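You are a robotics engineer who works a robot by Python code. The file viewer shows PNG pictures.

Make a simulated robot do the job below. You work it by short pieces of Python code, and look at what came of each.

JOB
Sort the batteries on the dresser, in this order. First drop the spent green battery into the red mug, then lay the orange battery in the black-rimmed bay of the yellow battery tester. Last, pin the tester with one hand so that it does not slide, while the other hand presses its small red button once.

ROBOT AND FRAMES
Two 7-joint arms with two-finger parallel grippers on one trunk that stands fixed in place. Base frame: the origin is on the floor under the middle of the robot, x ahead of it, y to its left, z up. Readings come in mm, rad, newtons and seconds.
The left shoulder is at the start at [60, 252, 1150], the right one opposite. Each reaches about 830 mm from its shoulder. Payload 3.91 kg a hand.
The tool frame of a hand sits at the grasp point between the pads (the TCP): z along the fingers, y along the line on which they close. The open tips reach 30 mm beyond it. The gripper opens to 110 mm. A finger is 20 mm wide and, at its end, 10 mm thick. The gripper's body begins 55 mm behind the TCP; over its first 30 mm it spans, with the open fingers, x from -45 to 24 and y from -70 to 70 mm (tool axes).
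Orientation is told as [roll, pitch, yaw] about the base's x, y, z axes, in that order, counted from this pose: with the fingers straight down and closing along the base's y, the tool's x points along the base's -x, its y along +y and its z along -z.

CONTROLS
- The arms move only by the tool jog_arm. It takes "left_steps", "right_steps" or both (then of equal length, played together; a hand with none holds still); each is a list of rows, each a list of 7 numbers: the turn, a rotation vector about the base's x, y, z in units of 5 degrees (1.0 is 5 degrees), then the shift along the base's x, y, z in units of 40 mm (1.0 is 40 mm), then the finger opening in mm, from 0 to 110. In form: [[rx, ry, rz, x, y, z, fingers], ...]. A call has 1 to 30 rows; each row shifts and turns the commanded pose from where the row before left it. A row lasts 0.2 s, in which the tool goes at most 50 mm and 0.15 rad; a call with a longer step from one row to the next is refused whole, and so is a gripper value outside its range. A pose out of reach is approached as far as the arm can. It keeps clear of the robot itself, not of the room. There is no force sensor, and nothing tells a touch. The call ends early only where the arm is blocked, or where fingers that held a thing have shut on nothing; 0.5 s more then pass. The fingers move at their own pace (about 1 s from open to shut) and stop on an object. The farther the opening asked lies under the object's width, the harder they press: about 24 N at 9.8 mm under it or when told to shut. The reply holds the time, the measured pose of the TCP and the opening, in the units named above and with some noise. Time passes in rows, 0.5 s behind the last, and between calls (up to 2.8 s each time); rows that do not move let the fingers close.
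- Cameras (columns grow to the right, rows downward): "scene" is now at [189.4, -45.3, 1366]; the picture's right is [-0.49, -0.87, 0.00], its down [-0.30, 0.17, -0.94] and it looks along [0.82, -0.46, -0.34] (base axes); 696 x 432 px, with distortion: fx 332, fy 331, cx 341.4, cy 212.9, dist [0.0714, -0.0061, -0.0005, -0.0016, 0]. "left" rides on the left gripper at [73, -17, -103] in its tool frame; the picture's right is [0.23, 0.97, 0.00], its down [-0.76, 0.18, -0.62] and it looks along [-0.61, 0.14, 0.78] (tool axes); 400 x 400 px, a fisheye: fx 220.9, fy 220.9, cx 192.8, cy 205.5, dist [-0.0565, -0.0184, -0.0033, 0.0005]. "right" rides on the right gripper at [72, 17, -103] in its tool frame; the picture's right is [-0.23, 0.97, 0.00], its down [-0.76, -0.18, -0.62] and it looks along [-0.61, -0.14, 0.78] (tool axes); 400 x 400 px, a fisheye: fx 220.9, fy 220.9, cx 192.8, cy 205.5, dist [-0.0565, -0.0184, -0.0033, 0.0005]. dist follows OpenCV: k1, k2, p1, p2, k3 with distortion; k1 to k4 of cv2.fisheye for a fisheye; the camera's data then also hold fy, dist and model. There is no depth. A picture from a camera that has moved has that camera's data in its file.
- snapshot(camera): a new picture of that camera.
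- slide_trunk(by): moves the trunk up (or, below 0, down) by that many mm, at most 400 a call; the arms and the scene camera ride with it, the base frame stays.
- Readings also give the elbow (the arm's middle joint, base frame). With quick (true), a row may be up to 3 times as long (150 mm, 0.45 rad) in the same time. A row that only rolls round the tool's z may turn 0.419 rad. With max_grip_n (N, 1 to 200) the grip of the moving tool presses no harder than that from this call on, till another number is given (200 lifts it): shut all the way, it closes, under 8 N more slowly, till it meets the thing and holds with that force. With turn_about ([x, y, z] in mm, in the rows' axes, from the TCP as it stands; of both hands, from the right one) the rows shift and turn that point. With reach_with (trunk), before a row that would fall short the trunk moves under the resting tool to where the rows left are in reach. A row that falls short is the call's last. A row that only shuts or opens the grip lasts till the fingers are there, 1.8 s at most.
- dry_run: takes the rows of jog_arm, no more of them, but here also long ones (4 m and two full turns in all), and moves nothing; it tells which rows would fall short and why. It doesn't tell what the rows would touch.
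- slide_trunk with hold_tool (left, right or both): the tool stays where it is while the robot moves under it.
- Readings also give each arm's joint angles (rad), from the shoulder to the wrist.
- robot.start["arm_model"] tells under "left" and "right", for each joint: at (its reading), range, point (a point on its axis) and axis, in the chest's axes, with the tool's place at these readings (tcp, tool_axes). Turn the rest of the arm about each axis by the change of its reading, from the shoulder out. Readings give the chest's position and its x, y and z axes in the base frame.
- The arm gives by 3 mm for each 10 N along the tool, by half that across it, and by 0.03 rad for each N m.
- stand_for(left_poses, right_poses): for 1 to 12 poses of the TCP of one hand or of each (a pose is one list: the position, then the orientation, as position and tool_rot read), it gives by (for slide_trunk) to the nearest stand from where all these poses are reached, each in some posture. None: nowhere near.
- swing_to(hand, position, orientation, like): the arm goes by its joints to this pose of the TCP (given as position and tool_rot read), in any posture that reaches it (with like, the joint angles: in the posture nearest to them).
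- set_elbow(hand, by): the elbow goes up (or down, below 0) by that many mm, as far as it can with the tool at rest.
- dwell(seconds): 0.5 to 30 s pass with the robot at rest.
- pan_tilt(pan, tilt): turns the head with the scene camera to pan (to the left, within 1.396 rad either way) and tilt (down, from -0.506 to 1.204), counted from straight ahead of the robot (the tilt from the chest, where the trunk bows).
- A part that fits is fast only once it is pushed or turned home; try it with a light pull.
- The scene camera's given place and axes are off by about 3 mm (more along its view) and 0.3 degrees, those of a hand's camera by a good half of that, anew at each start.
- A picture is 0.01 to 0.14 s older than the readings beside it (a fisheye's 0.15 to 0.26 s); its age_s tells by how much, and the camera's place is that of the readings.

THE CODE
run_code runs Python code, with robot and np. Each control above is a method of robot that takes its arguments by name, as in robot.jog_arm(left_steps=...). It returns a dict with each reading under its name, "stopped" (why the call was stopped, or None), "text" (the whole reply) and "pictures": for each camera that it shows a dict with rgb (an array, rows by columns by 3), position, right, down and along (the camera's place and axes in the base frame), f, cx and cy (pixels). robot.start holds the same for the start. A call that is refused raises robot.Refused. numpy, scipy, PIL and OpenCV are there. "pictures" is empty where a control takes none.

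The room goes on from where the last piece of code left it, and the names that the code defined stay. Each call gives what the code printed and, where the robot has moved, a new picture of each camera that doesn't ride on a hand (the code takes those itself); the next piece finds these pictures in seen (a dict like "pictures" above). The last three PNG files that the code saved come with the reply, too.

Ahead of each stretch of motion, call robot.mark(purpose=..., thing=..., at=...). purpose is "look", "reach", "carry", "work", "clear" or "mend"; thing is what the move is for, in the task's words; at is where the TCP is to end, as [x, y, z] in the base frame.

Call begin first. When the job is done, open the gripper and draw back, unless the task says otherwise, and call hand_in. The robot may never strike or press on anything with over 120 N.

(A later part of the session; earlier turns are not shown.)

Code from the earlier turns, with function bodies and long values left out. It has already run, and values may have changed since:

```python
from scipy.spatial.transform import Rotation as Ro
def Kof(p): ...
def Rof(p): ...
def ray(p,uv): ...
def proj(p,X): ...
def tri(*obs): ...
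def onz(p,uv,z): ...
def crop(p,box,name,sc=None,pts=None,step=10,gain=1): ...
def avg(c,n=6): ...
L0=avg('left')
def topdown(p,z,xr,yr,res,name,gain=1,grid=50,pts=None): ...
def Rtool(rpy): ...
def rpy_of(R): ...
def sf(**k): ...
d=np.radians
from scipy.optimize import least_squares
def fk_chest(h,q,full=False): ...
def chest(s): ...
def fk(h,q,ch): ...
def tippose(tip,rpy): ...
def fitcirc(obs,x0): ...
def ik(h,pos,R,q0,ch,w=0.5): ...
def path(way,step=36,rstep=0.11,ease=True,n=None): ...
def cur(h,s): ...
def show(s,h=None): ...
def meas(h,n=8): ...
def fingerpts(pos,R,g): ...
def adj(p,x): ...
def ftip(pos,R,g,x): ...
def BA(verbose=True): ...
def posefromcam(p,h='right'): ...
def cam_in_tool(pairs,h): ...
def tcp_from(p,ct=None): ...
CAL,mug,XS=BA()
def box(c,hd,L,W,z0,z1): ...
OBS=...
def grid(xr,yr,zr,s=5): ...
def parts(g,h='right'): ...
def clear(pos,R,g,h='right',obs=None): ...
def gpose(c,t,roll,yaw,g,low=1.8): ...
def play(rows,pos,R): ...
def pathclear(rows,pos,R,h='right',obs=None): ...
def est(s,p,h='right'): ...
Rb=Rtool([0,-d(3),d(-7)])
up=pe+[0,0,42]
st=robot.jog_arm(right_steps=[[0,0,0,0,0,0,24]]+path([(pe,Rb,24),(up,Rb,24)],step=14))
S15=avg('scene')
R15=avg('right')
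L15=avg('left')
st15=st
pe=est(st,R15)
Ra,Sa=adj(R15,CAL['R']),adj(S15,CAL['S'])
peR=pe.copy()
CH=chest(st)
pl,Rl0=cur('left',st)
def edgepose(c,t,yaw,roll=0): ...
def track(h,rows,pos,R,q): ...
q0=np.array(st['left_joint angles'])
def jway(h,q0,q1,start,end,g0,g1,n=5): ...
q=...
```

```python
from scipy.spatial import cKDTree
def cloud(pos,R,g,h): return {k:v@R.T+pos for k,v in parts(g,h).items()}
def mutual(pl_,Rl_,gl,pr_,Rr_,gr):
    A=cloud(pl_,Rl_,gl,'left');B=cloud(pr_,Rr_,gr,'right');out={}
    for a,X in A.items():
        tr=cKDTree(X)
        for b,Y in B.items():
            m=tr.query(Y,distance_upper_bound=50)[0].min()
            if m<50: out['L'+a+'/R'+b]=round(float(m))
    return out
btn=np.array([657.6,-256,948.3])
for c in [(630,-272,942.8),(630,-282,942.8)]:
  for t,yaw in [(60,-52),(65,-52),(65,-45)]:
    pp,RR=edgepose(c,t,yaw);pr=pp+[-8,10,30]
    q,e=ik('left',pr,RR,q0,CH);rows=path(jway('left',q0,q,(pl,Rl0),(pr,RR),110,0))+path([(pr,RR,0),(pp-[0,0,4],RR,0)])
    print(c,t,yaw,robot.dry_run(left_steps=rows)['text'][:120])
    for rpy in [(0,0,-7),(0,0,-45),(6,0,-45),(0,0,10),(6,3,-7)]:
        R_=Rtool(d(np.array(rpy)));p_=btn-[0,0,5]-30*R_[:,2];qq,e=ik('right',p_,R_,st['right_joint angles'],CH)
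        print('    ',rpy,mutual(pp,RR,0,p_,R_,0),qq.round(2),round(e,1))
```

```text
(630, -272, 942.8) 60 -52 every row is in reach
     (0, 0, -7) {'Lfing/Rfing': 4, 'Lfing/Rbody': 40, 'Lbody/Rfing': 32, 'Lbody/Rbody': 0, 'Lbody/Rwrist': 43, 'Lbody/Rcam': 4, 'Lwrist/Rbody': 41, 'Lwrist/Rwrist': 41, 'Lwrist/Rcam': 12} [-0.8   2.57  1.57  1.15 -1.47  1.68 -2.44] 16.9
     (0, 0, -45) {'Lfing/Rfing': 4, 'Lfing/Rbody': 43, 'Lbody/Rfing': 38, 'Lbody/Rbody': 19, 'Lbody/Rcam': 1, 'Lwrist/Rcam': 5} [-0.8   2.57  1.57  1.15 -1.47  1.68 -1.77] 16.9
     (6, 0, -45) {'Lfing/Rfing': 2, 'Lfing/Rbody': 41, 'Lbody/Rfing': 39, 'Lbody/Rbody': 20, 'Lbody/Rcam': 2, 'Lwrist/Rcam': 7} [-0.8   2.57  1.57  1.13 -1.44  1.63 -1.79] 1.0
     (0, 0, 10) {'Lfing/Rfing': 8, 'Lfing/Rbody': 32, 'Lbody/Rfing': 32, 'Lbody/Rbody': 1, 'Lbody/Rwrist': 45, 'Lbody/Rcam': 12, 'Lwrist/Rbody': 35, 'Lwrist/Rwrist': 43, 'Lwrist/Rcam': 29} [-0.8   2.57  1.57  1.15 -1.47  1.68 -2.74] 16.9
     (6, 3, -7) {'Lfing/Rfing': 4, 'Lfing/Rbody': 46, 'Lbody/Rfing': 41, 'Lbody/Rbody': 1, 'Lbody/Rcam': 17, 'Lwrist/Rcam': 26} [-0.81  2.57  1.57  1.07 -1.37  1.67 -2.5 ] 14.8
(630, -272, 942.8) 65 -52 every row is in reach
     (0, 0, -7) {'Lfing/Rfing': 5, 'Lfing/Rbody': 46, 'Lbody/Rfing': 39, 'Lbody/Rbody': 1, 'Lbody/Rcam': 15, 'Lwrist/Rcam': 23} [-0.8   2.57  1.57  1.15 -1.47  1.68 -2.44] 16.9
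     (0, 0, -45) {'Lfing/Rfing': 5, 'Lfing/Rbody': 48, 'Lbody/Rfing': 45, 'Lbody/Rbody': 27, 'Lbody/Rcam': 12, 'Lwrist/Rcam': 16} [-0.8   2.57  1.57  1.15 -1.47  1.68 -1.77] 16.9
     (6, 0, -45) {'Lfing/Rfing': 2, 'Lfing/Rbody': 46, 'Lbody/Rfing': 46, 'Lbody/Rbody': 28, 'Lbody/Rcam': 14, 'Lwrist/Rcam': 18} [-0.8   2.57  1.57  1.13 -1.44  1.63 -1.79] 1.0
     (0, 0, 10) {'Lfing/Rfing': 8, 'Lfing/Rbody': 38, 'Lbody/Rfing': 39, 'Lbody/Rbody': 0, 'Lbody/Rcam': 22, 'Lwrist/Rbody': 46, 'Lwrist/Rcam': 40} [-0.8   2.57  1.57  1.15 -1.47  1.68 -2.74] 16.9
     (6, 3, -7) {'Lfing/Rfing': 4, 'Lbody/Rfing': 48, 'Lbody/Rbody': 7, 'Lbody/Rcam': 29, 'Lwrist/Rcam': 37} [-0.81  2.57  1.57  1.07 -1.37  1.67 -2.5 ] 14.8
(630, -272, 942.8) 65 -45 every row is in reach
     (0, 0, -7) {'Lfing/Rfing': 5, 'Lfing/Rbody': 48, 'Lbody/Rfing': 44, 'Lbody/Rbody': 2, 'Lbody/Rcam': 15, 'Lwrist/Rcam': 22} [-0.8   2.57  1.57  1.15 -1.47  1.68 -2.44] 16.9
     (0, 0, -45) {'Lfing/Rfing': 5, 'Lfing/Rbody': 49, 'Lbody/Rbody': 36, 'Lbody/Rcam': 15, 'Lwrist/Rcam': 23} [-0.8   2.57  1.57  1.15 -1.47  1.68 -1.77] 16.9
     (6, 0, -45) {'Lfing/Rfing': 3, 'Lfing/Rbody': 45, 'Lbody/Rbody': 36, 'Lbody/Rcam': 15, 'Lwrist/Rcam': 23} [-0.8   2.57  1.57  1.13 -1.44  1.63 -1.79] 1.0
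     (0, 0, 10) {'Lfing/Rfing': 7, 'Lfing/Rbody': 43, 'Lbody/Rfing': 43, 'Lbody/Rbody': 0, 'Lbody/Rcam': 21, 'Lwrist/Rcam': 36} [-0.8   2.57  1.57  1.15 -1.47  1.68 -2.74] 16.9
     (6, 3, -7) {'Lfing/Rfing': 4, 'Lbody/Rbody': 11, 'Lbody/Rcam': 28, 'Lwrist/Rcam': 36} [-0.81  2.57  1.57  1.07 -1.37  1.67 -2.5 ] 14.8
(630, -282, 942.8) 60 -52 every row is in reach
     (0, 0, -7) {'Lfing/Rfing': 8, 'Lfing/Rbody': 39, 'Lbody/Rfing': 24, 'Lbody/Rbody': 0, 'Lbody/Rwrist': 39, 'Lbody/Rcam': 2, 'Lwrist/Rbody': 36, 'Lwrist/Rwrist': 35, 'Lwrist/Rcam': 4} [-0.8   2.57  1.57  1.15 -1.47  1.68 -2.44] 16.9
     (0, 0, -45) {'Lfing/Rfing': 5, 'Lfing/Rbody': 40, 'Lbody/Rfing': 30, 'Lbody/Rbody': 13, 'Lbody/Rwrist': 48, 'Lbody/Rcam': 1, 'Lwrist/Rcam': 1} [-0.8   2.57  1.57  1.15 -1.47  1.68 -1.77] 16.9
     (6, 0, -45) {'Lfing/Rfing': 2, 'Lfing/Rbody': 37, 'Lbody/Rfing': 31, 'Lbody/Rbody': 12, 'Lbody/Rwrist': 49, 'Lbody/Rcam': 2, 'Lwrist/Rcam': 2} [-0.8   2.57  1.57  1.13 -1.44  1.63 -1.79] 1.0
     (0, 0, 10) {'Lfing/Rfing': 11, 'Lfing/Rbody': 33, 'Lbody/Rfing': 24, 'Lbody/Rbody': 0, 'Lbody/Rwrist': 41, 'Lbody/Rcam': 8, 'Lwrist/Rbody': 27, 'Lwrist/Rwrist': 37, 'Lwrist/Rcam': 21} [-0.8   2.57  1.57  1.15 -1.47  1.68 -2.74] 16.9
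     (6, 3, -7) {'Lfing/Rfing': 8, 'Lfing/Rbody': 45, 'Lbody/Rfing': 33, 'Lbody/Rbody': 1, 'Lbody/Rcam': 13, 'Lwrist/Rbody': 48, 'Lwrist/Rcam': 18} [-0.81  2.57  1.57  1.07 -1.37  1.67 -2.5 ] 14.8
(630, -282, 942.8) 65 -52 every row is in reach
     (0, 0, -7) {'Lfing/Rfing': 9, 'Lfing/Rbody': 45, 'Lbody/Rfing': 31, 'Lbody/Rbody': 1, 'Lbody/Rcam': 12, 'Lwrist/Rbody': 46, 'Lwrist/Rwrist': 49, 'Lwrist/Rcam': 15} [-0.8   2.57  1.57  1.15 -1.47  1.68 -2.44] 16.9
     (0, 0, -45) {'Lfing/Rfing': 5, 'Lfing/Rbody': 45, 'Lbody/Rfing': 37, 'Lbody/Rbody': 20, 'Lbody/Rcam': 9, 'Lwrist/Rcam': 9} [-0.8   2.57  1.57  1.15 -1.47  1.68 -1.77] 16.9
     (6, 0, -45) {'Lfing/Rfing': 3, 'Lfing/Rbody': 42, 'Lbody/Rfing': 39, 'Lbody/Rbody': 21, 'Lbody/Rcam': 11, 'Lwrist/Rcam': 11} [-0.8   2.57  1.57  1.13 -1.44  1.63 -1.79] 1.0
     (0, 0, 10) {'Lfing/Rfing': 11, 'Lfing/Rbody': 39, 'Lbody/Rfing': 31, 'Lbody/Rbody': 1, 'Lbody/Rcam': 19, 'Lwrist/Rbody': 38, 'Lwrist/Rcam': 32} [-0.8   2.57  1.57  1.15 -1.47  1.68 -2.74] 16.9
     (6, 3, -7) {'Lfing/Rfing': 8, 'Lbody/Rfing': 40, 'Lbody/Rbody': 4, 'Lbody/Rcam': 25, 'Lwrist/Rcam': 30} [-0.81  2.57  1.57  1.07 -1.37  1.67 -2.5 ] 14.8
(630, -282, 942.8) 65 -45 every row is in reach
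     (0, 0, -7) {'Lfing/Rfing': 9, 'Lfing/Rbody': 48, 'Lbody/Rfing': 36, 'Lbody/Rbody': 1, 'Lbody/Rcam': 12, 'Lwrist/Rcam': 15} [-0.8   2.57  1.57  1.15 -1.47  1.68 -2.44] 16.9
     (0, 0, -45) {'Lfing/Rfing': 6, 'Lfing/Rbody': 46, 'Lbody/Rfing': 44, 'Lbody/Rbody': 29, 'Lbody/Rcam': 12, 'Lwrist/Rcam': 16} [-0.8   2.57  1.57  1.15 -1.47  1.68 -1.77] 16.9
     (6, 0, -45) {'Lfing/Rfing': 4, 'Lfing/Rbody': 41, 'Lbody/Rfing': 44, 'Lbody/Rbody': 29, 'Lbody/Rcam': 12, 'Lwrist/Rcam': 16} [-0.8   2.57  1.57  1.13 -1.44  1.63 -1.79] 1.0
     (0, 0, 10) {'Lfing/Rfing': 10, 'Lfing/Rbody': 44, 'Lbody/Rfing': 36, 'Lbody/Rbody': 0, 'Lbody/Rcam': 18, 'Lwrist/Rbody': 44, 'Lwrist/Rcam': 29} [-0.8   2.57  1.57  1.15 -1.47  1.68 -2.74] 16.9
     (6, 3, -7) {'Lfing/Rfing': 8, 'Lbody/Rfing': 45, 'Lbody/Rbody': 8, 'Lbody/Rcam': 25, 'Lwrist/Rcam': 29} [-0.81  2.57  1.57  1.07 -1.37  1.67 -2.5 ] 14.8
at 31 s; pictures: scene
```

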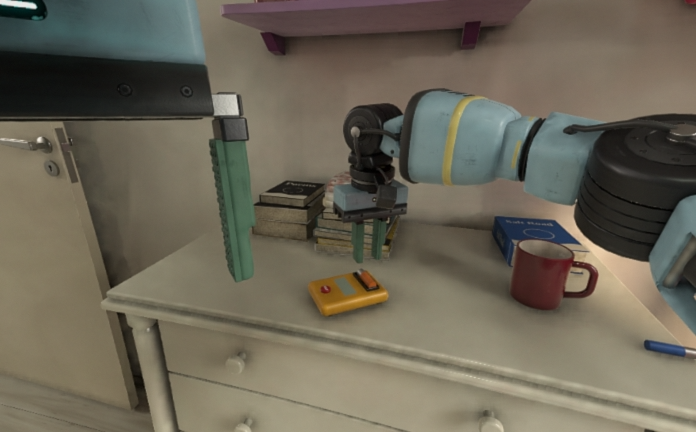

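```python
ex=np.array([.9925,-.122,0]);ey=np.array([.122,.9925,0]);tc=np.array([653.4,-290.5,942.8])
pinc=tc-17*ey
OBS2={k:v for k,v in OBS.items() if k.startswith('stack') or k=='mug'}
OBS2['dresser']=lambda X:np.hypot(np.maximum((815-(X[:,0]-X[:,1]))/1.414,0),np.maximum(X[:,2]-917,0))
def batd(X):
    Y=X-np.array([648.5,-330.5,950]);u=np.clip(Y@ex,-26,26);return np.linalg.norm(Y-u[:,None]*ex,axis=1)-7
OBS2['bat']=batd
for roll in [8,14,20]:
    Rp=Rtool([d(roll),0,d(-7)]);ppin=pinc-Rp@np.array([0,-9,30]);qq,e=ik('right',ppin,Rp,st['right_joint angles'],CH)
    rr=path([(peR,Rb,24),(ppin+[0,0,15],Rp,0),(ppin-[0,0,4],Rp,0)])
    print(roll,ppin.round(1),qq.round(2),round(e,1),clear(ppin,Rp,0,'right',OBS2),robot.dry_run(right_steps=rr)['text'][:150])
    for t,yaw in [(58,-52),(62,-52),(65,-52),(62,-45)]:
        pp,RR=edgepose(btn-[0,0,3],t,yaw);pr=pp+[-6,8,22]
        print('    ',t,yaw,mutual(pp,RR,0,ppin,Rp,0),mutual(pr,RR,0,ppin,Rp,0))
        if roll==8:
            q,e=ik('left',pr,RR,q0,CH);rows=path(jway('left',q0,q,(pl,Rl0),(pr,RR),110,0))+path([(pr,RR,0),(pp-[0,0,3],RR,0)])
            print('        ',q.round(2),pathclear(rows,pl,Rl0,'left',OBS2),robot.dry_run(left_steps=rows)['text'][:150])
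```

```text
8 [ 651.9 -302.7  973.8] [-0.59  2.55  1.12  1.03 -1.05  1.5  -2.66] 0.0 {'fing/dresser': 25.7, 'fing/bat': 12.0} every row is in reach
     58 -52 {'Lfing/Rfing': 17, 'Lfing/Rbody': 42, 'Lbody/Rbody': 14, 'Lbody/Rcam': 26} {'Lfing/Rfing': 25, 'Lfing/Rbody': 29, 'Lbody/Rbody': 26, 'Lbody/Rcam': 14}
         [ 2.3  -0.16 -1.67  1.04  1.32 -0.59  0.52] {'fing/dresser': 25.3} every row is in reach
     62 -52 {'Lfing/Rfing': 17, 'Lfing/Rbody': 47, 'Lbody/Rbody': 21, 'Lbody/Rcam': 32} {'Lfing/Rfing': 26, 'Lfing/Rbody': 33, 'Lbody/Rbody': 32, 'Lbody/Rcam': 20}
         [ 2.28 -0.13 -1.68  1.1   1.18 -0.53  0.66] {'fing/dresser': 25.3} every row is in reach
     65 -52 {'Lfing/Rfing': 18, 'Lbody/Rbody': 26, 'Lbody/Rcam': 37} {'Lfing/Rfing': 27, 'Lfing/Rbody': 35, 'Lbody/Rbody': 36, 'Lbody/Rcam': 24}
         [ 2.25 -0.11 -1.66  1.14  1.04 -0.5   0.75] {'fing/dresser': 25.3} every row is in reach
     62 -45 {'Lfing/Rfing': 17, 'Lfing/Rbody': 47, 'Lbody/Rbody': 20, 'Lbody/Rcam': 25} {'Lfing/Rfing': 26, 'Lfing/Rbody': 32, 'Lbody/Rbody': 31, 'Lbody/Rcam': 13}
         [ 2.31 -0.16 -1.71  1.13  0.99 -0.62  0.93] {'fing/dresser': 25.3} every row is in reach
14 [ 651.5 -305.9  974.1] [-0.61  2.51  1.16  1.03 -1.    1.47 -2.69] 0.0 {'fing/dresser': 25.6, 'fing/bat': 9.7} every row is in reach
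     58 -52 {'Lfing/Rfing': 20, 'Lbody/Rbody': 23, 'Lbody/Rcam': 36} {'Lfing/Rfing': 28, 'Lfing/Rbody': 38, 'Lbody/Rbody': 34, 'Lbody/Rcam': 27}
     62 -52 {'Lfing/Rfing': 20, 'Lbody/Rbody': 30, 'Lbody/Rcam': 42} {'Lfing/Rfing': 29, 'Lfing/Rbody': 42, 'Lbody/Rbody': 39, 'Lbody/Rcam': 32}
     65 -52 {'Lfing/Rfing': 21, 'Lbody/Rbody': 35, 'Lbody/Rcam': 46} {'Lfing/Rfing': 30, 'Lfing/Rbody': 44, 'Lbody/Rbody': 43, 'Lbody/Rcam': 36}
     62 -45 {'Lfing/Rfing': 21, 'Lbody/Rbody': 28, 'Lbody/Rcam': 35} {'Lfing/Rfing': 29, 'Lfing/Rbody': 41, 'Lbody/Rbody': 37, 'Lbody/Rcam': 24}
20 [ 651.1 -309.2  974.1] [-0.64  2.47  1.2   1.03 -0.94  1.45 -2.73] 0.0 {'fing/dresser': 25.5, 'fing/bat': 7.4} every row is in reach
     58 -52 {'Lfing/Rfing': 23, 'Lbody/Rbody': 32, 'Lbody/Rcam': 46} {'Lfing/Rfing': 31, 'Lfing/Rbody': 47, 'Lbody/Rbody': 40, 'Lbody/Rcam': 40}
     62 -52 {'Lfing/Rfing': 24, 'Lbody/Rbody': 39} {'Lfing/Rfing': 32, 'Lbody/Rbody': 46, 'Lbody/Rcam': 45}
     65 -52 {'Lfing/Rfing': 24, 'Lbody/Rbody': 44} {'Lfing/Rfing': 33, 'Lbody/Rcam': 49}
     62 -45 {'Lfing/Rfing': 24, 'Lbody/Rbody': 37, 'Lbody/Rcam': 45} {'Lfing/Rfing': 32, 'Lfing/Rbody': 49, 'Lbody/Rbody': 43, 'Lbody/Rcam': 36}
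at 31 s; pictures: scene
```

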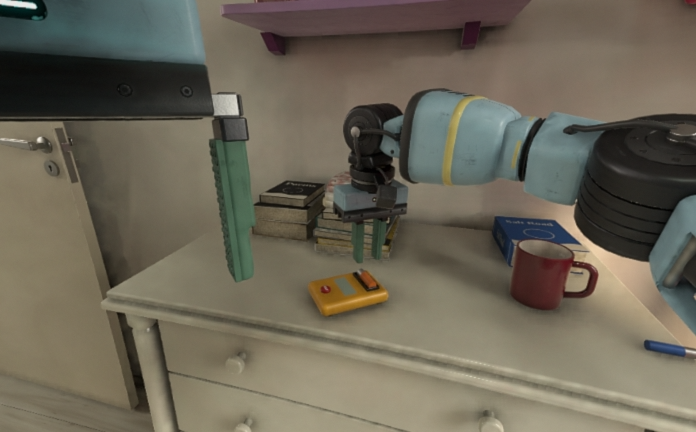

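```python
pinc=tc-16*ey
Rp=Rtool([d(16),0,d(-7)]);ppin=pinc-Rp@np.array([0,-9,30])
ppress,Rl=edgepose(btn-[0,0,3],63,-53);prl=ppress+[-6,8,22]
q,e=ik('left',prl,Rl,q0,CH)
rl=path(jway('left',q0,q,(pl,Rl0),(prl,Rl),110,0))
rr=path([(peR,Rb,24),(ppin+[0,-1,24],Rtool([d(14),0,d(-7)]),0),(ppin+[0,0,8],Rp,0)],step=9,rstep=0.05)+[[0,0,0,0,0,z/40,0] for z in (-4,-3.5,-2.5,-2)]
print(len(rl),len(rr));rr+= [[0,0,0,0,0,0,0]]*(len(rl)-len(rr))
mm={}
for a,b in zip(play(rl,pl,Rl0),play(rr,peR,Rb)):
    for k,v in mutual(*a,*b).items(): mm[k]=min(mm.get(k,99),v)
print(mm,pathclear(rr,peR,Rb,'right',OBS2))
t=robot.dry_run(left_steps=rl,right_steps=rr)['text'];print(t)
if t.startswith('every row') and min(mm.values())>15:
    robot.mark(purpose='reach',thing='yellow battery tester',at=[float(x) for x in ppin])
    st=robot.jog_arm(left_steps=rl,right_steps=rr);show(st);print(ppin,prl)
    S16=avg('scene');R16=avg('right');L16=avg('left');st16=st;peR=est(st,R16)
    CTL=cam_in_tool([(robot.start,L0),(st15,L15),(st16,L16)],'left');peL=est(st,L16,'left')
    bp=np.vstack([fingerpts(peL,Rl,0),btn,pinc])
    crop(R16,(130,50,390,250),'a.png',5,gain=1.3,pts=proj(adj(R16,CAL['R']),bp))
    crop(L16,(70,50,330,250),'b.png',5,gain=1.3,pts=proj(L16,bp))
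    crop(S16,(265,215,405,325),'c.png',9,gain=1.6,pts=proj(adj(S16,CAL['S']),bp))
```

```text
18 13
{'Lfing/Rbody': 36, 'Lbody/Rcam': 37, 'Lfing/Rfing': 31, 'Lbody/Rbody': 43} {'fing/bat': 7.0, 'fing/dresser': 21.5}
every row is in reach
stopped None
time_s 34.8
left_position [636.3, -231.3, 990.0]
left_tool_rot [0.006, -1.099, -0.927]
left_finger_gap 0.1
left_joint angles [2.204, -0.117, -1.59, 1.119, 1.101, -0.564, 0.609]
left_elbow [402.1, 182.0, 1074.2]
right_position [652.3, -305.1, 976.6]
right_tool_rot [0.283, 0.001, -0.127]
right_finger_gap 0.1
right_joint angles [-0.641, 2.492, 1.194, 1.028, -0.991, 1.468, -2.698]
right_elbow [345.9, -433.3, 1140.7]
chest position [60.8, -0.6, 1065.3]
[ 651.49458268 -306.00061453  974.11858708] [ 638.24554967 -230.27804585  989.82978023]
est [ 652.3 -305.1  976.6] [ 651.  -304.6  974.7] [ 651.4 -306.7  975.8]
[  73.   -15.4 -104.2] [  72.5  -17.  -105.1]
[  73.3  -16.4 -101.9] [  72.6  -16.9 -103.5]
[  72.7  -17.3 -102.3] [  73.3  -16.4 -102.2]
est [ 636.3 -231.3  990. ] [ 635.8 -232.4  989.9] [ 635.4 -232.3  990.3]
at 35 s; pictures: scene, a.png, b.png, c.png
```

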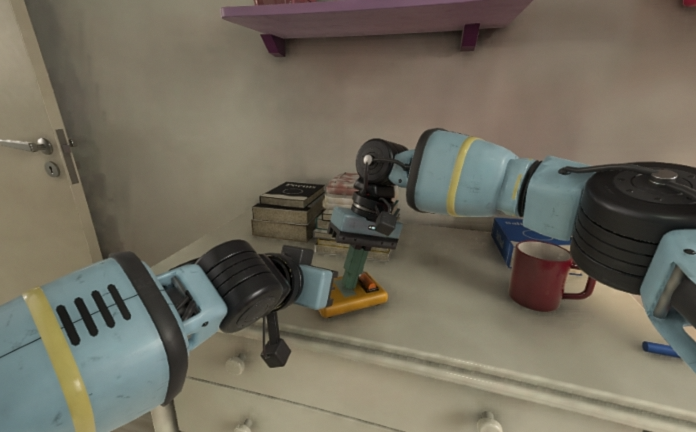

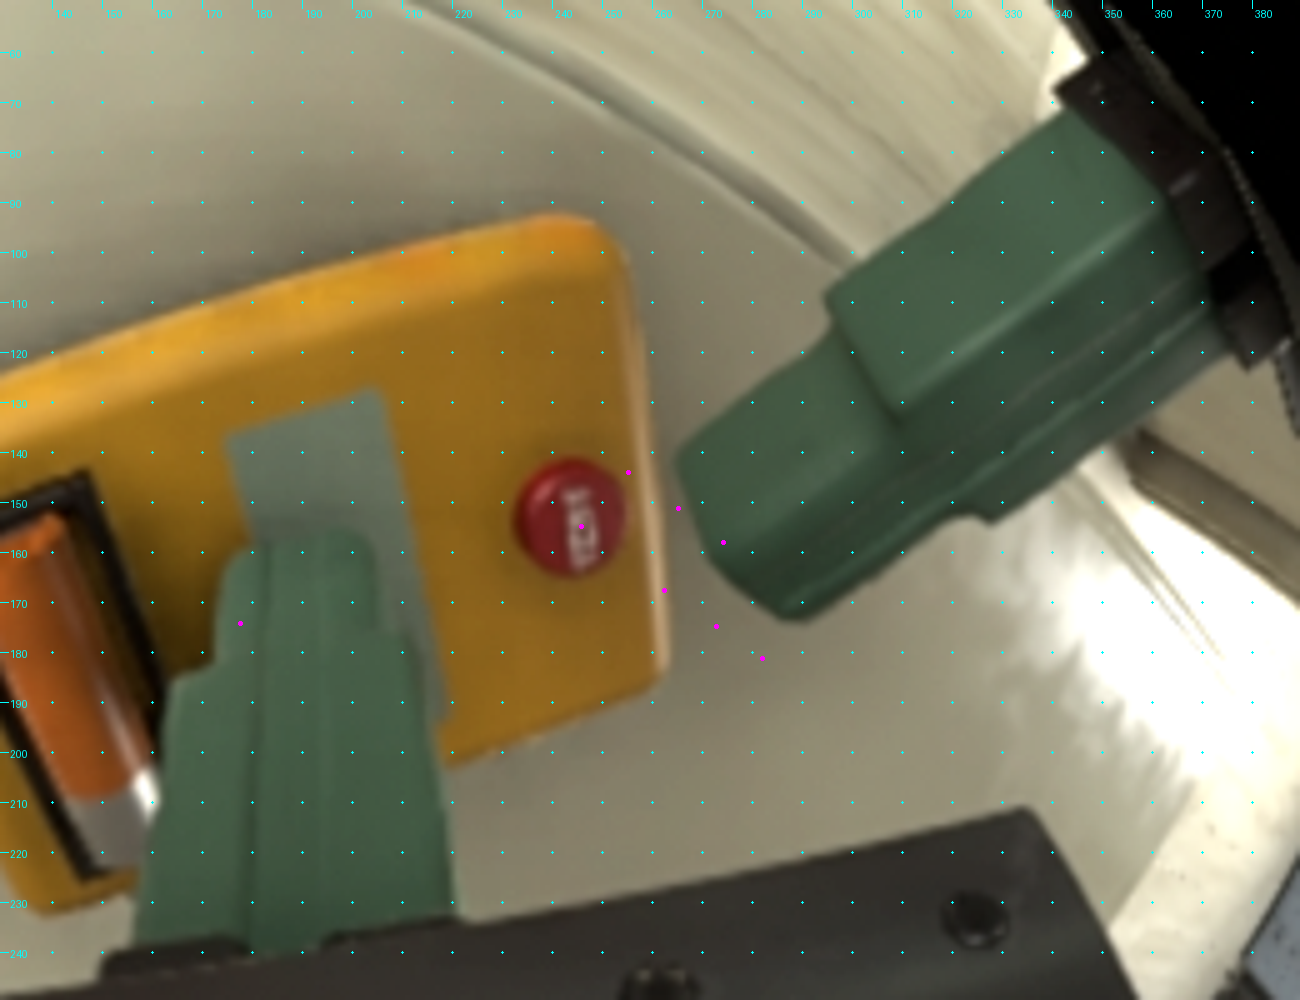

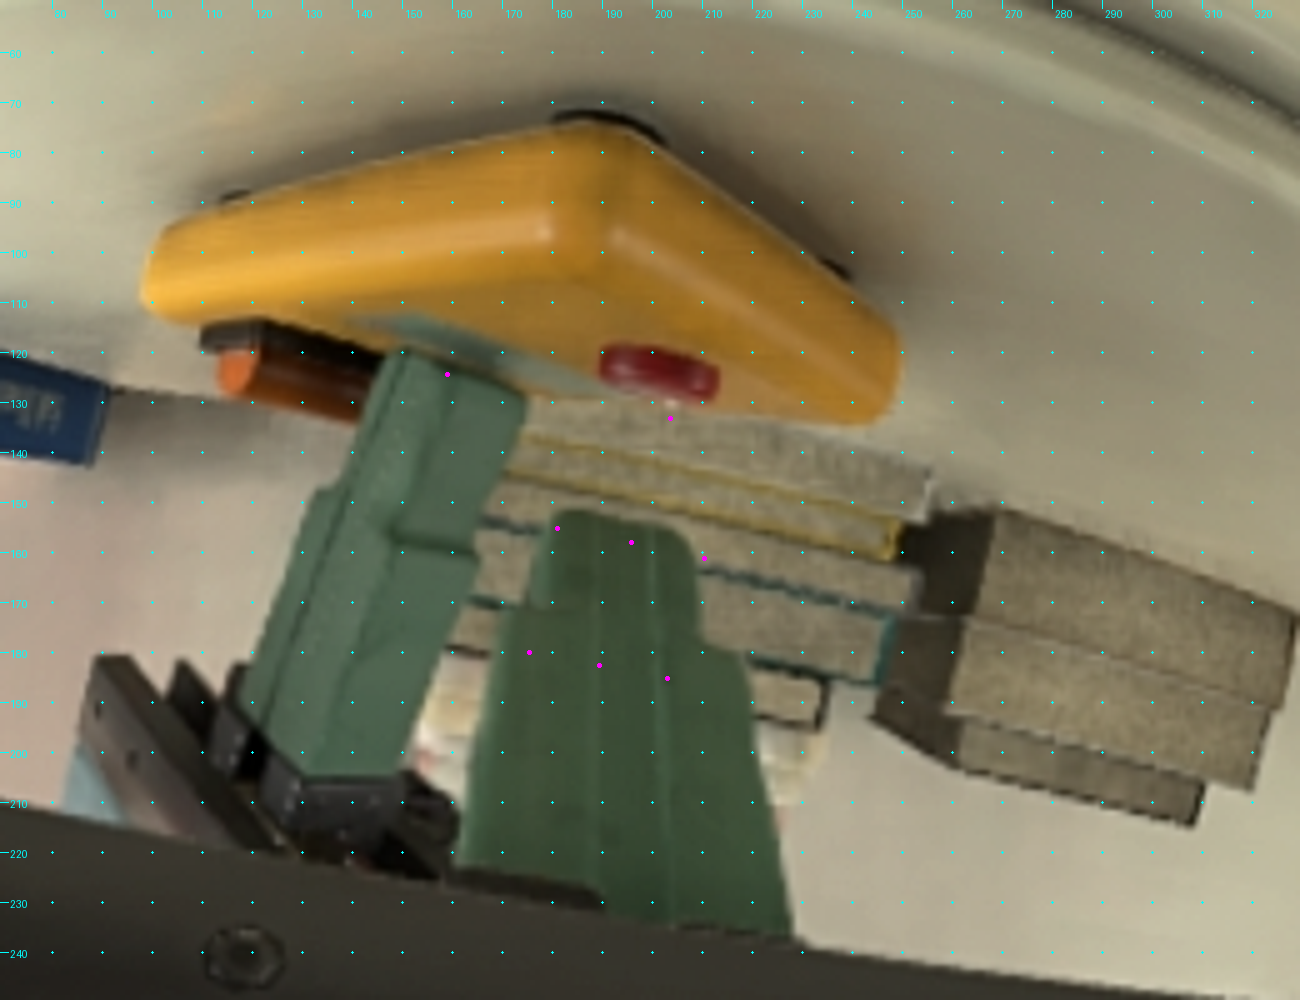

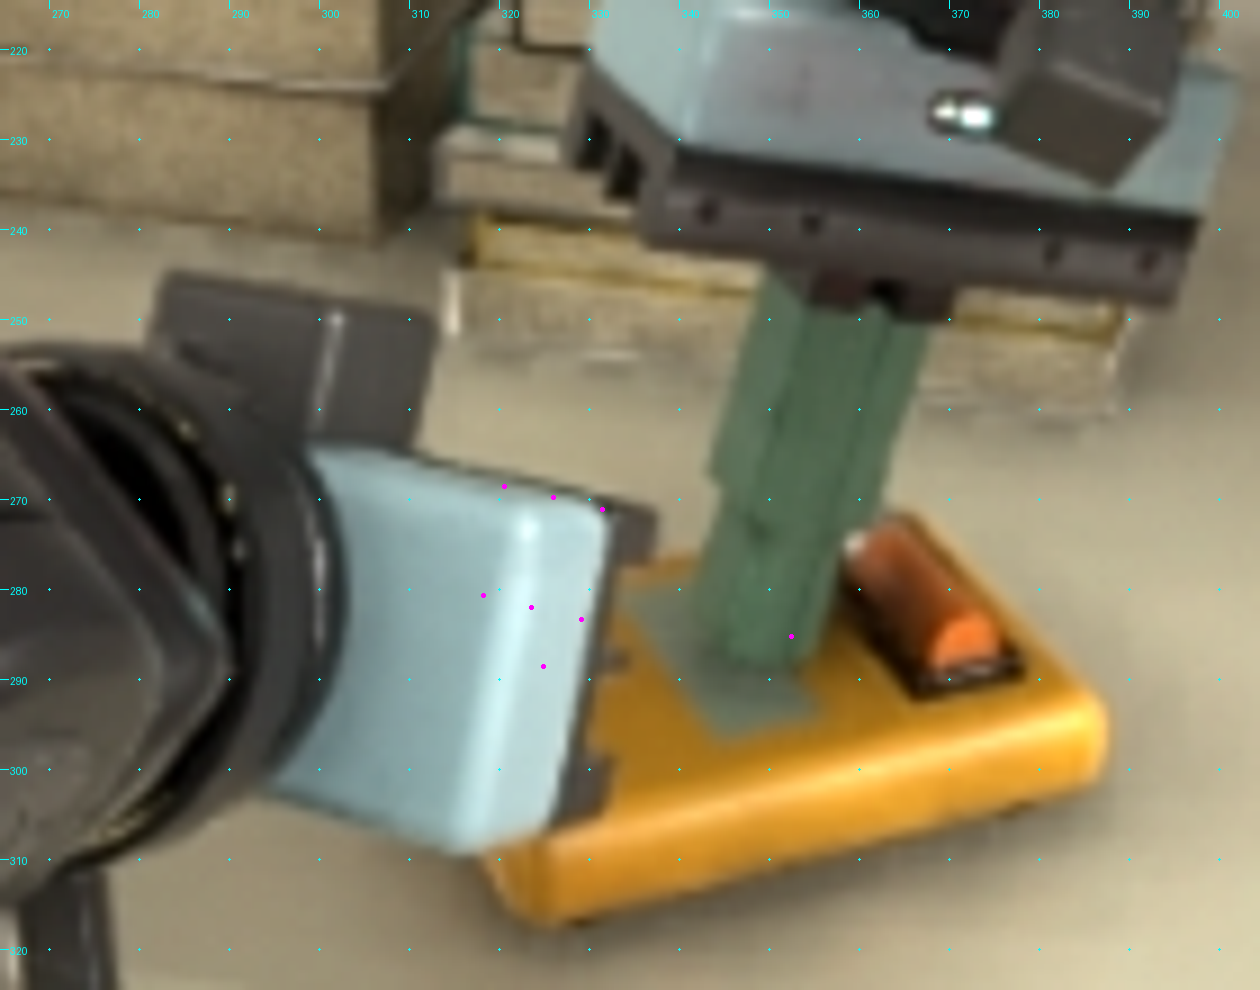

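```python
def fitcam(p,prs,sp=2.0,sr=0.4):
    f=lambda x:np.r_[x[:3]/sp,x[3:]/d(sr),np.concatenate([(proj(adj(p,x),X)[0]-uv)/0.8 for X,uv in prs])]
    s=least_squares(f,np.zeros(6),x_scale='jac');print(s.x[:3].round(1),np.degrees(s.x[3:]).round(2),(s.fun[6:]*.8).round(1));return adj(p,s.x)
dn=lambda a,b:tc+a*ex+b*ey
Rc=fitcam(adj(R16,CAL['R']),[(btn,(245.7,155)),(dn(-27.6,-11.2),(174.3,136.7)),(dn(-27.6,11.2),(205.5,126.3)),(btn,(245.7,155)),(np.array([620.7,-314.9,942.8]),(147.5,143))])
Lc=fitcam(L16,[(btn,(201,127.5)),(dn(-27.6,11.2),(149.5,111.8)),(np.array([620.7,-314.9,942.8]),(122.5,113)),(np.array([623.3,-327.8,949.8]),(115.7,123))])
for nm,a,b,tp in [('tip corner',(264,140.5),(180,151.5),[10,-9,29]),('step',(294.5,108),(170.5,171),[10,-14,6])]:
    X,e=tri((Rc,a),(Lc,b));print(nm,X,e,'tool',(Rl.T@(X-peL)).round(1),tp)
o,dd=ray(Lc,(194,153.3));print([ (o+dd*k).round(1) for k in (142,145,148)],peL+Rl@np.array([10,0,30]))
o,dd=ray(Rc,(278,167.5));X=peL+Rl@np.array([-10,0,30]);print(X,(o+dd*((X-o)@dd))-X)
crop(R16,(225,95,335,185),'a.png',11,gain=2.2,step=5)
crop(L16,(130,105,230,190),'b.png',11,gain=1.8,step=5)
```

```text
[-0.1 -0.1 -0.4] [0.01 0.01 0.03] [ 0.1  0.  -0.7 -0.1  0.2  0.2  0.1  0.   0.3 -0.1]
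[2.3 2.3 1.8] [-0.33  0.04  0.14] [-0.9  0.7  2.  -0.6 -1.5  0.5  0.4 -0.2]
tip corner [ 639.9 -250.1  968.8] [0.7, 0.7] tool [11.3 -7.6 24.7] [10, -9, 29]
step [ 620.5 -230.8  980.8] [0.9, 0.9] tool [ 12.9 -11.5  -4.9] [10, -14, 6]
[array([ 647.1, -245.7,  967.7]), array([ 649.2, -247.9,  967.6]), array([ 651.2, -250.1,  967.5])] [ 649.20332958 -249.73748374  967.52764314]
[ 654.66769565 -256.98894242  985.34777363] [-3.29833747  4.47531229  0.04954845]
at 35 s; pictures: a.png, b.png
```

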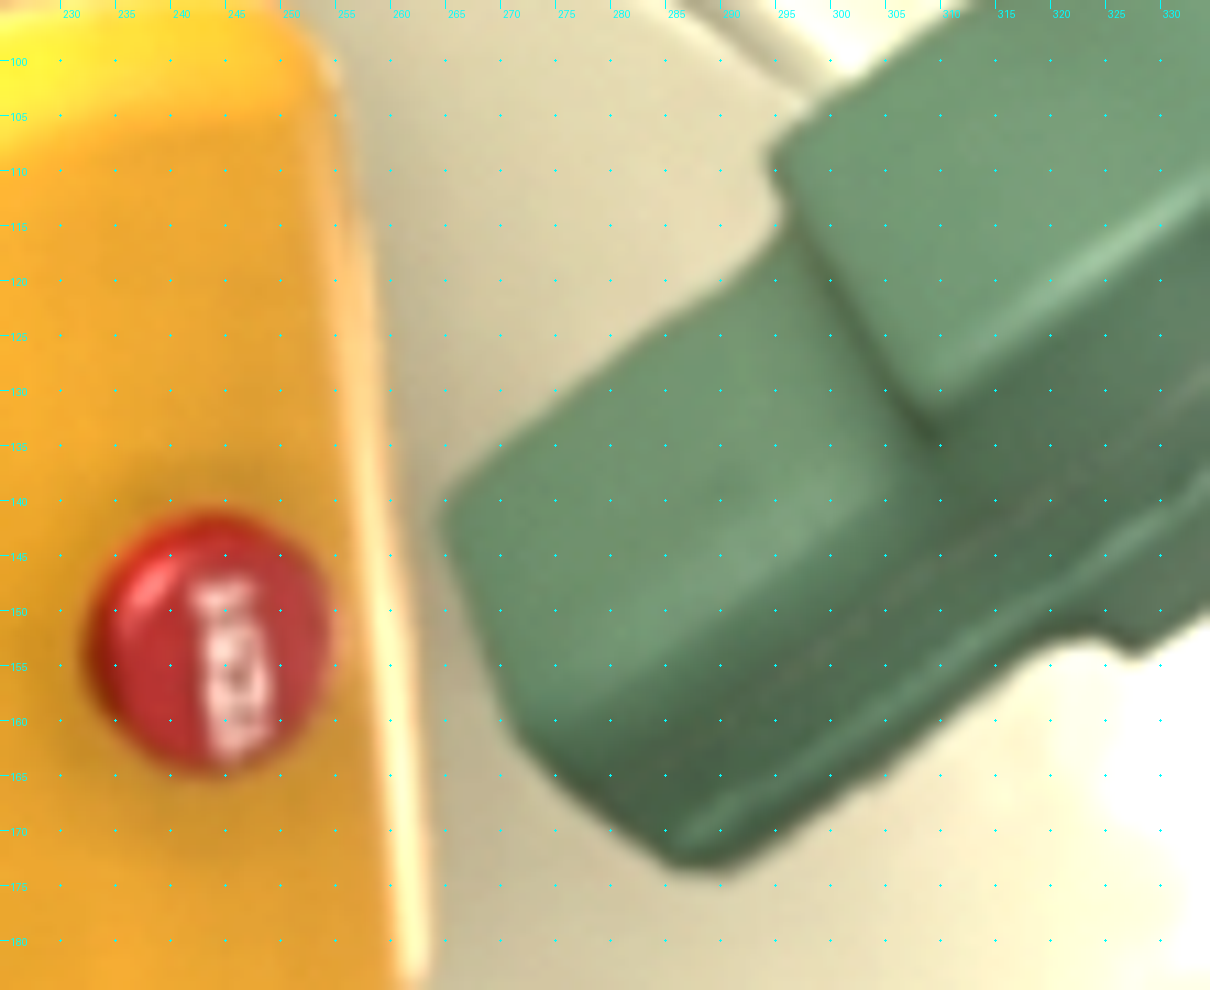

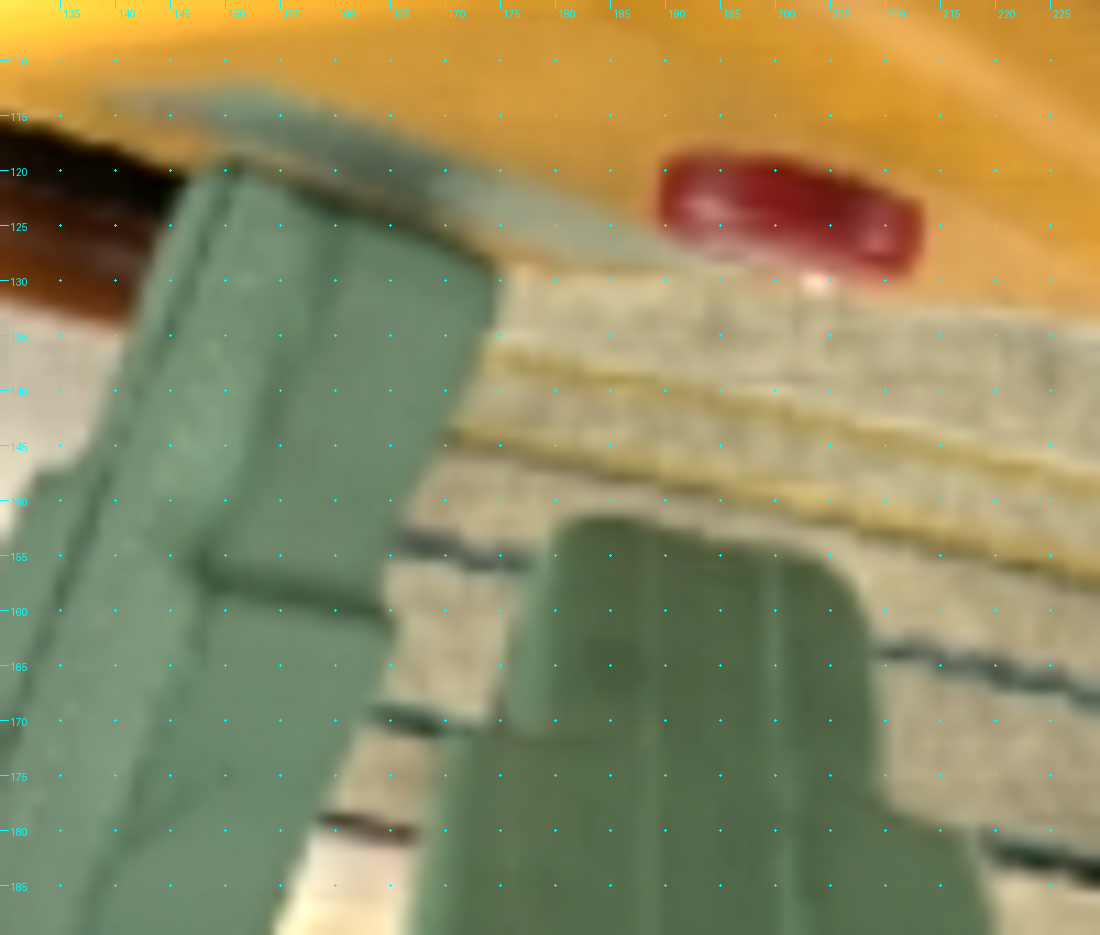

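```python
mv=[(4,-3.8,-4),(4.3,-4,-5.5),(2,-1.9,-5),(0,0,-4.2),(0,0,-3.6),(0,0,-2.9)]
tg=peL+np.sum(mv,0)
robot.mark(purpose='work',thing='small red button',at=[float(x) for x in tg])
st=robot.jog_arm(left_steps=[[0,0,0]+[v/40 for v in m]+[0] for m in mv]);show(st);print(tg)
S17=avg('scene',2);R17=avg('right',3);L17=avg('left',3);st17=st;peR=est(st,R17);peL=est(st,L17,'left')
crop(R17,(100,70,360,250),'a.png',5,gain=1.4)
crop(L17,(110,90,260,210),'b.png',8,gain=1.6,step=5)
```

```text
stopped None
time_s 36.5
left_position [645.8, -239.4, 968.4]
left_tool_rot [0.003, -1.105, -0.928]
left_finger_gap 0.1
left_joint angles [2.155, -0.155, -1.597, 1.035, 1.096, -0.515, 0.565]
left_elbow [401.8, 169.2, 1055.8]
right_position [652.3, -305.1, 976.6]
right_tool_rot [0.283, -0.001, -0.127]
right_finger_gap 0.1
right_joint angles [-0.641, 2.494, 1.194, 1.028, -0.993, 1.466, -2.698]
right_elbow [345.9, -433.3, 1140.7]
chest position [60.4, -0.3, 1065.4]
[ 646.14887925 -241.71552958  964.85742338]
est [ 652.3 -305.1  976.6] [ 651.  -304.6  974.6] [ 651.5 -305.7  976.2]
est [ 645.8 -239.4  968.4] [ 644.9 -240.3  968.3] [ 646.2 -238.8  968.6]
at 36 s; pictures: scene, a.png, b.png
```

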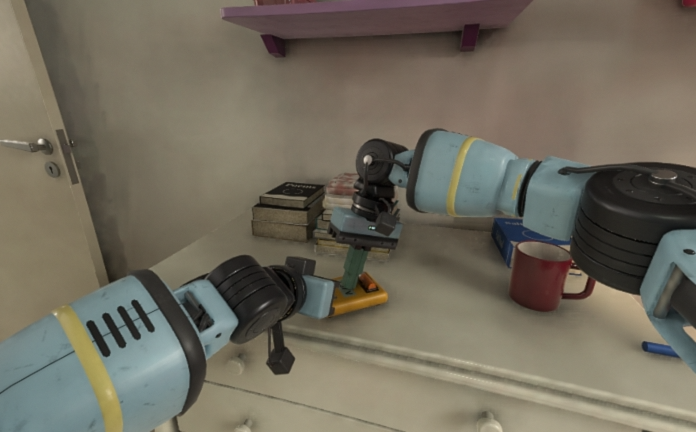

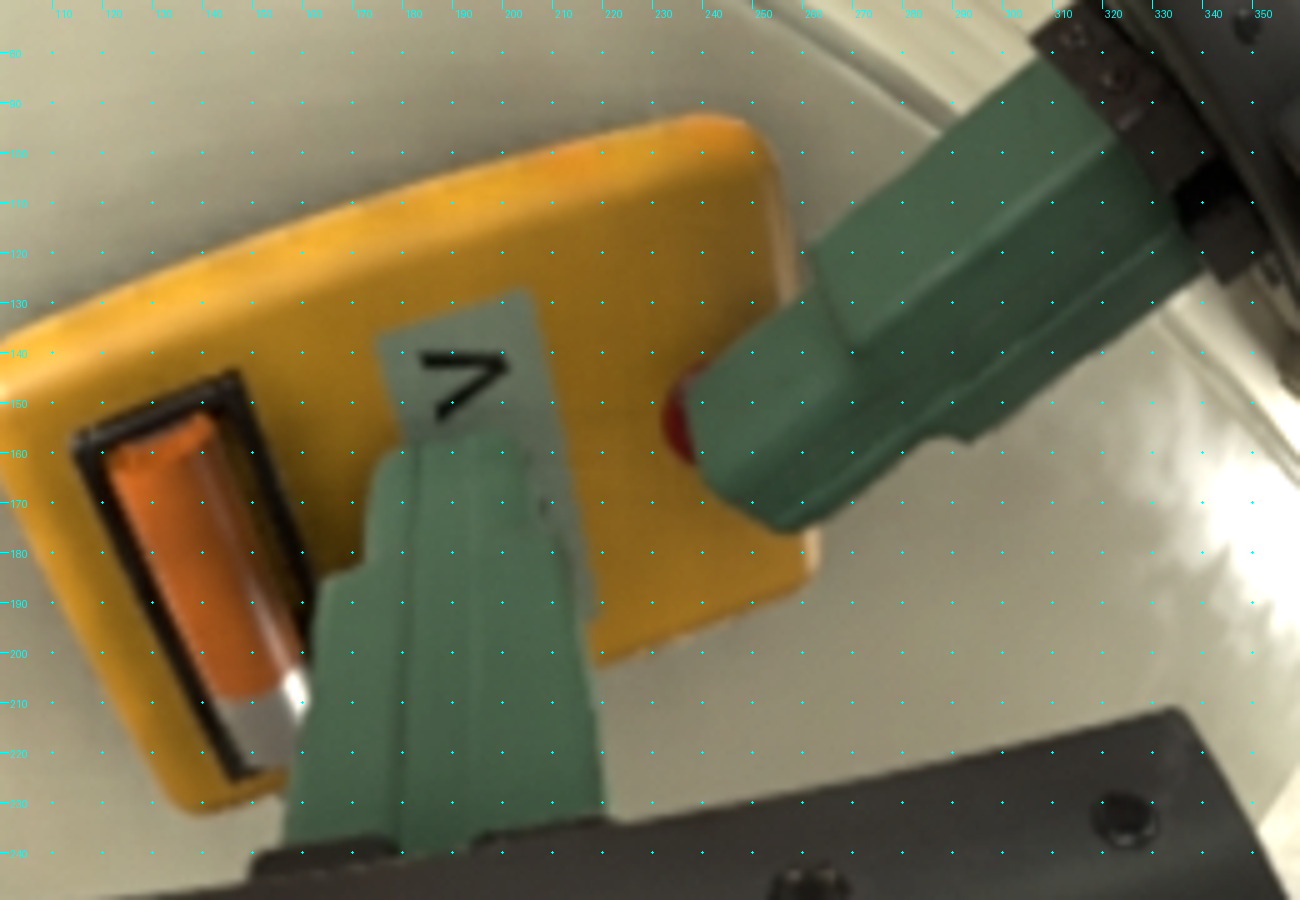

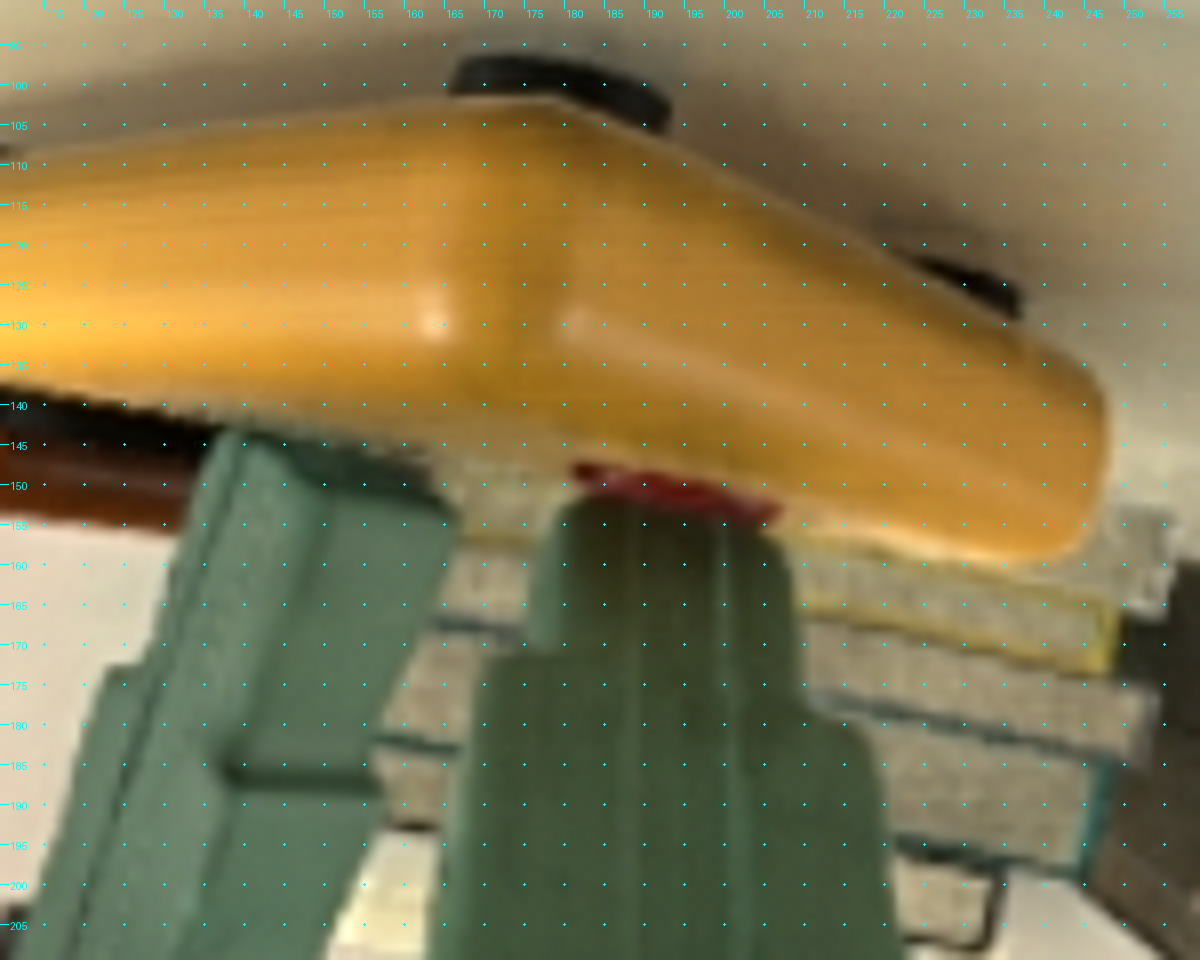

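```python
cl=tg.copy();cr=ppin-[0,0,4]
endL=np.array([575,-140,1060.]);endR=np.array([575,-375,1085.])
rl=path([(cl,Rl,0),(cl+[-2,3,22],Rl,0),(cl+[-25,40,52],Rl,30),(endL,Rtool([0,-d(55),d(-46)]),110)],step=20)
rr=[[0,0,0,0,0,0,0]]*4+path([(cr,Rp,0),(cr+[0,-3,35],Rp,0),(endR,Rtool([d(6),-d(3),d(-10)]),110)],step=22)
rl+=[[0,0,0,0,0,0,110]]*(len(rr)-len(rl))
mm={}
for a,b in zip(play(rl,cl,Rl),play(rr,cr,Rp)):
    for k,v in mutual(*a,*b).items(): mm[k]=min(mm.get(k,99),v)
print(len(rl),len(rr),mm,pathclear(rr,cr,Rp,'right',OBS2),pathclear(rl,cl,Rl,'left',OBS2))
t=robot.dry_run(left_steps=rl,right_steps=rr)['text'];print(t)
if t.startswith('every row') and min(mm.values())>15:
    robot.mark(purpose='clear',thing='yellow battery tester',at=[float(x) for x in endR])
    st=robot.jog_arm(left_steps=rl,right_steps=rr);show(st)
    S18=avg('scene');R18=avg('right');L18=avg('left')
    crop(R18,(0,20,400,280),'a.png',3,gain=1.3,step=20)
    crop(L18,(40,40,340,240),'b.png',4,gain=1.4,step=20)
    crop(S18,(230,150,696,400),'c.png',3,gain=1.3,step=20)
```

```text
13 13 {'Lfing/Rfing': 17, 'Lbody/Rbody': 29, 'Lbody/Rcam': 31, 'Lfing/Rbody': 34} {'fing/dresser': 21.5, 'fing/bat': 7.0} {'fing/dresser': 32.8}
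every row is in reach
stopped None
time_s 39.6
left_position [579.0, -137.8, 1059.0]
left_tool_rot [0.002, -0.962, -0.804]
left_finger_gap 110.1
left_joint angles [2.409, 0.154, -1.539, 1.578, 1.161, -0.902, 0.855]
left_elbow [403.2, 271.4, 1138.0]
right_position [574.4, -373.7, 1085.0]
right_tool_rot [0.111, -0.052, -0.177]
right_finger_gap 109.9
right_joint angles [-0.314, 2.309, 1.138, 1.278, -1.107, 1.686, -2.566]
right_elbow [276.1, -479.5, 1198.5]
chest position [61.9, 0.8, 1063.0]
at 40 s; pictures: scene, a.png, b.png, c.png
```

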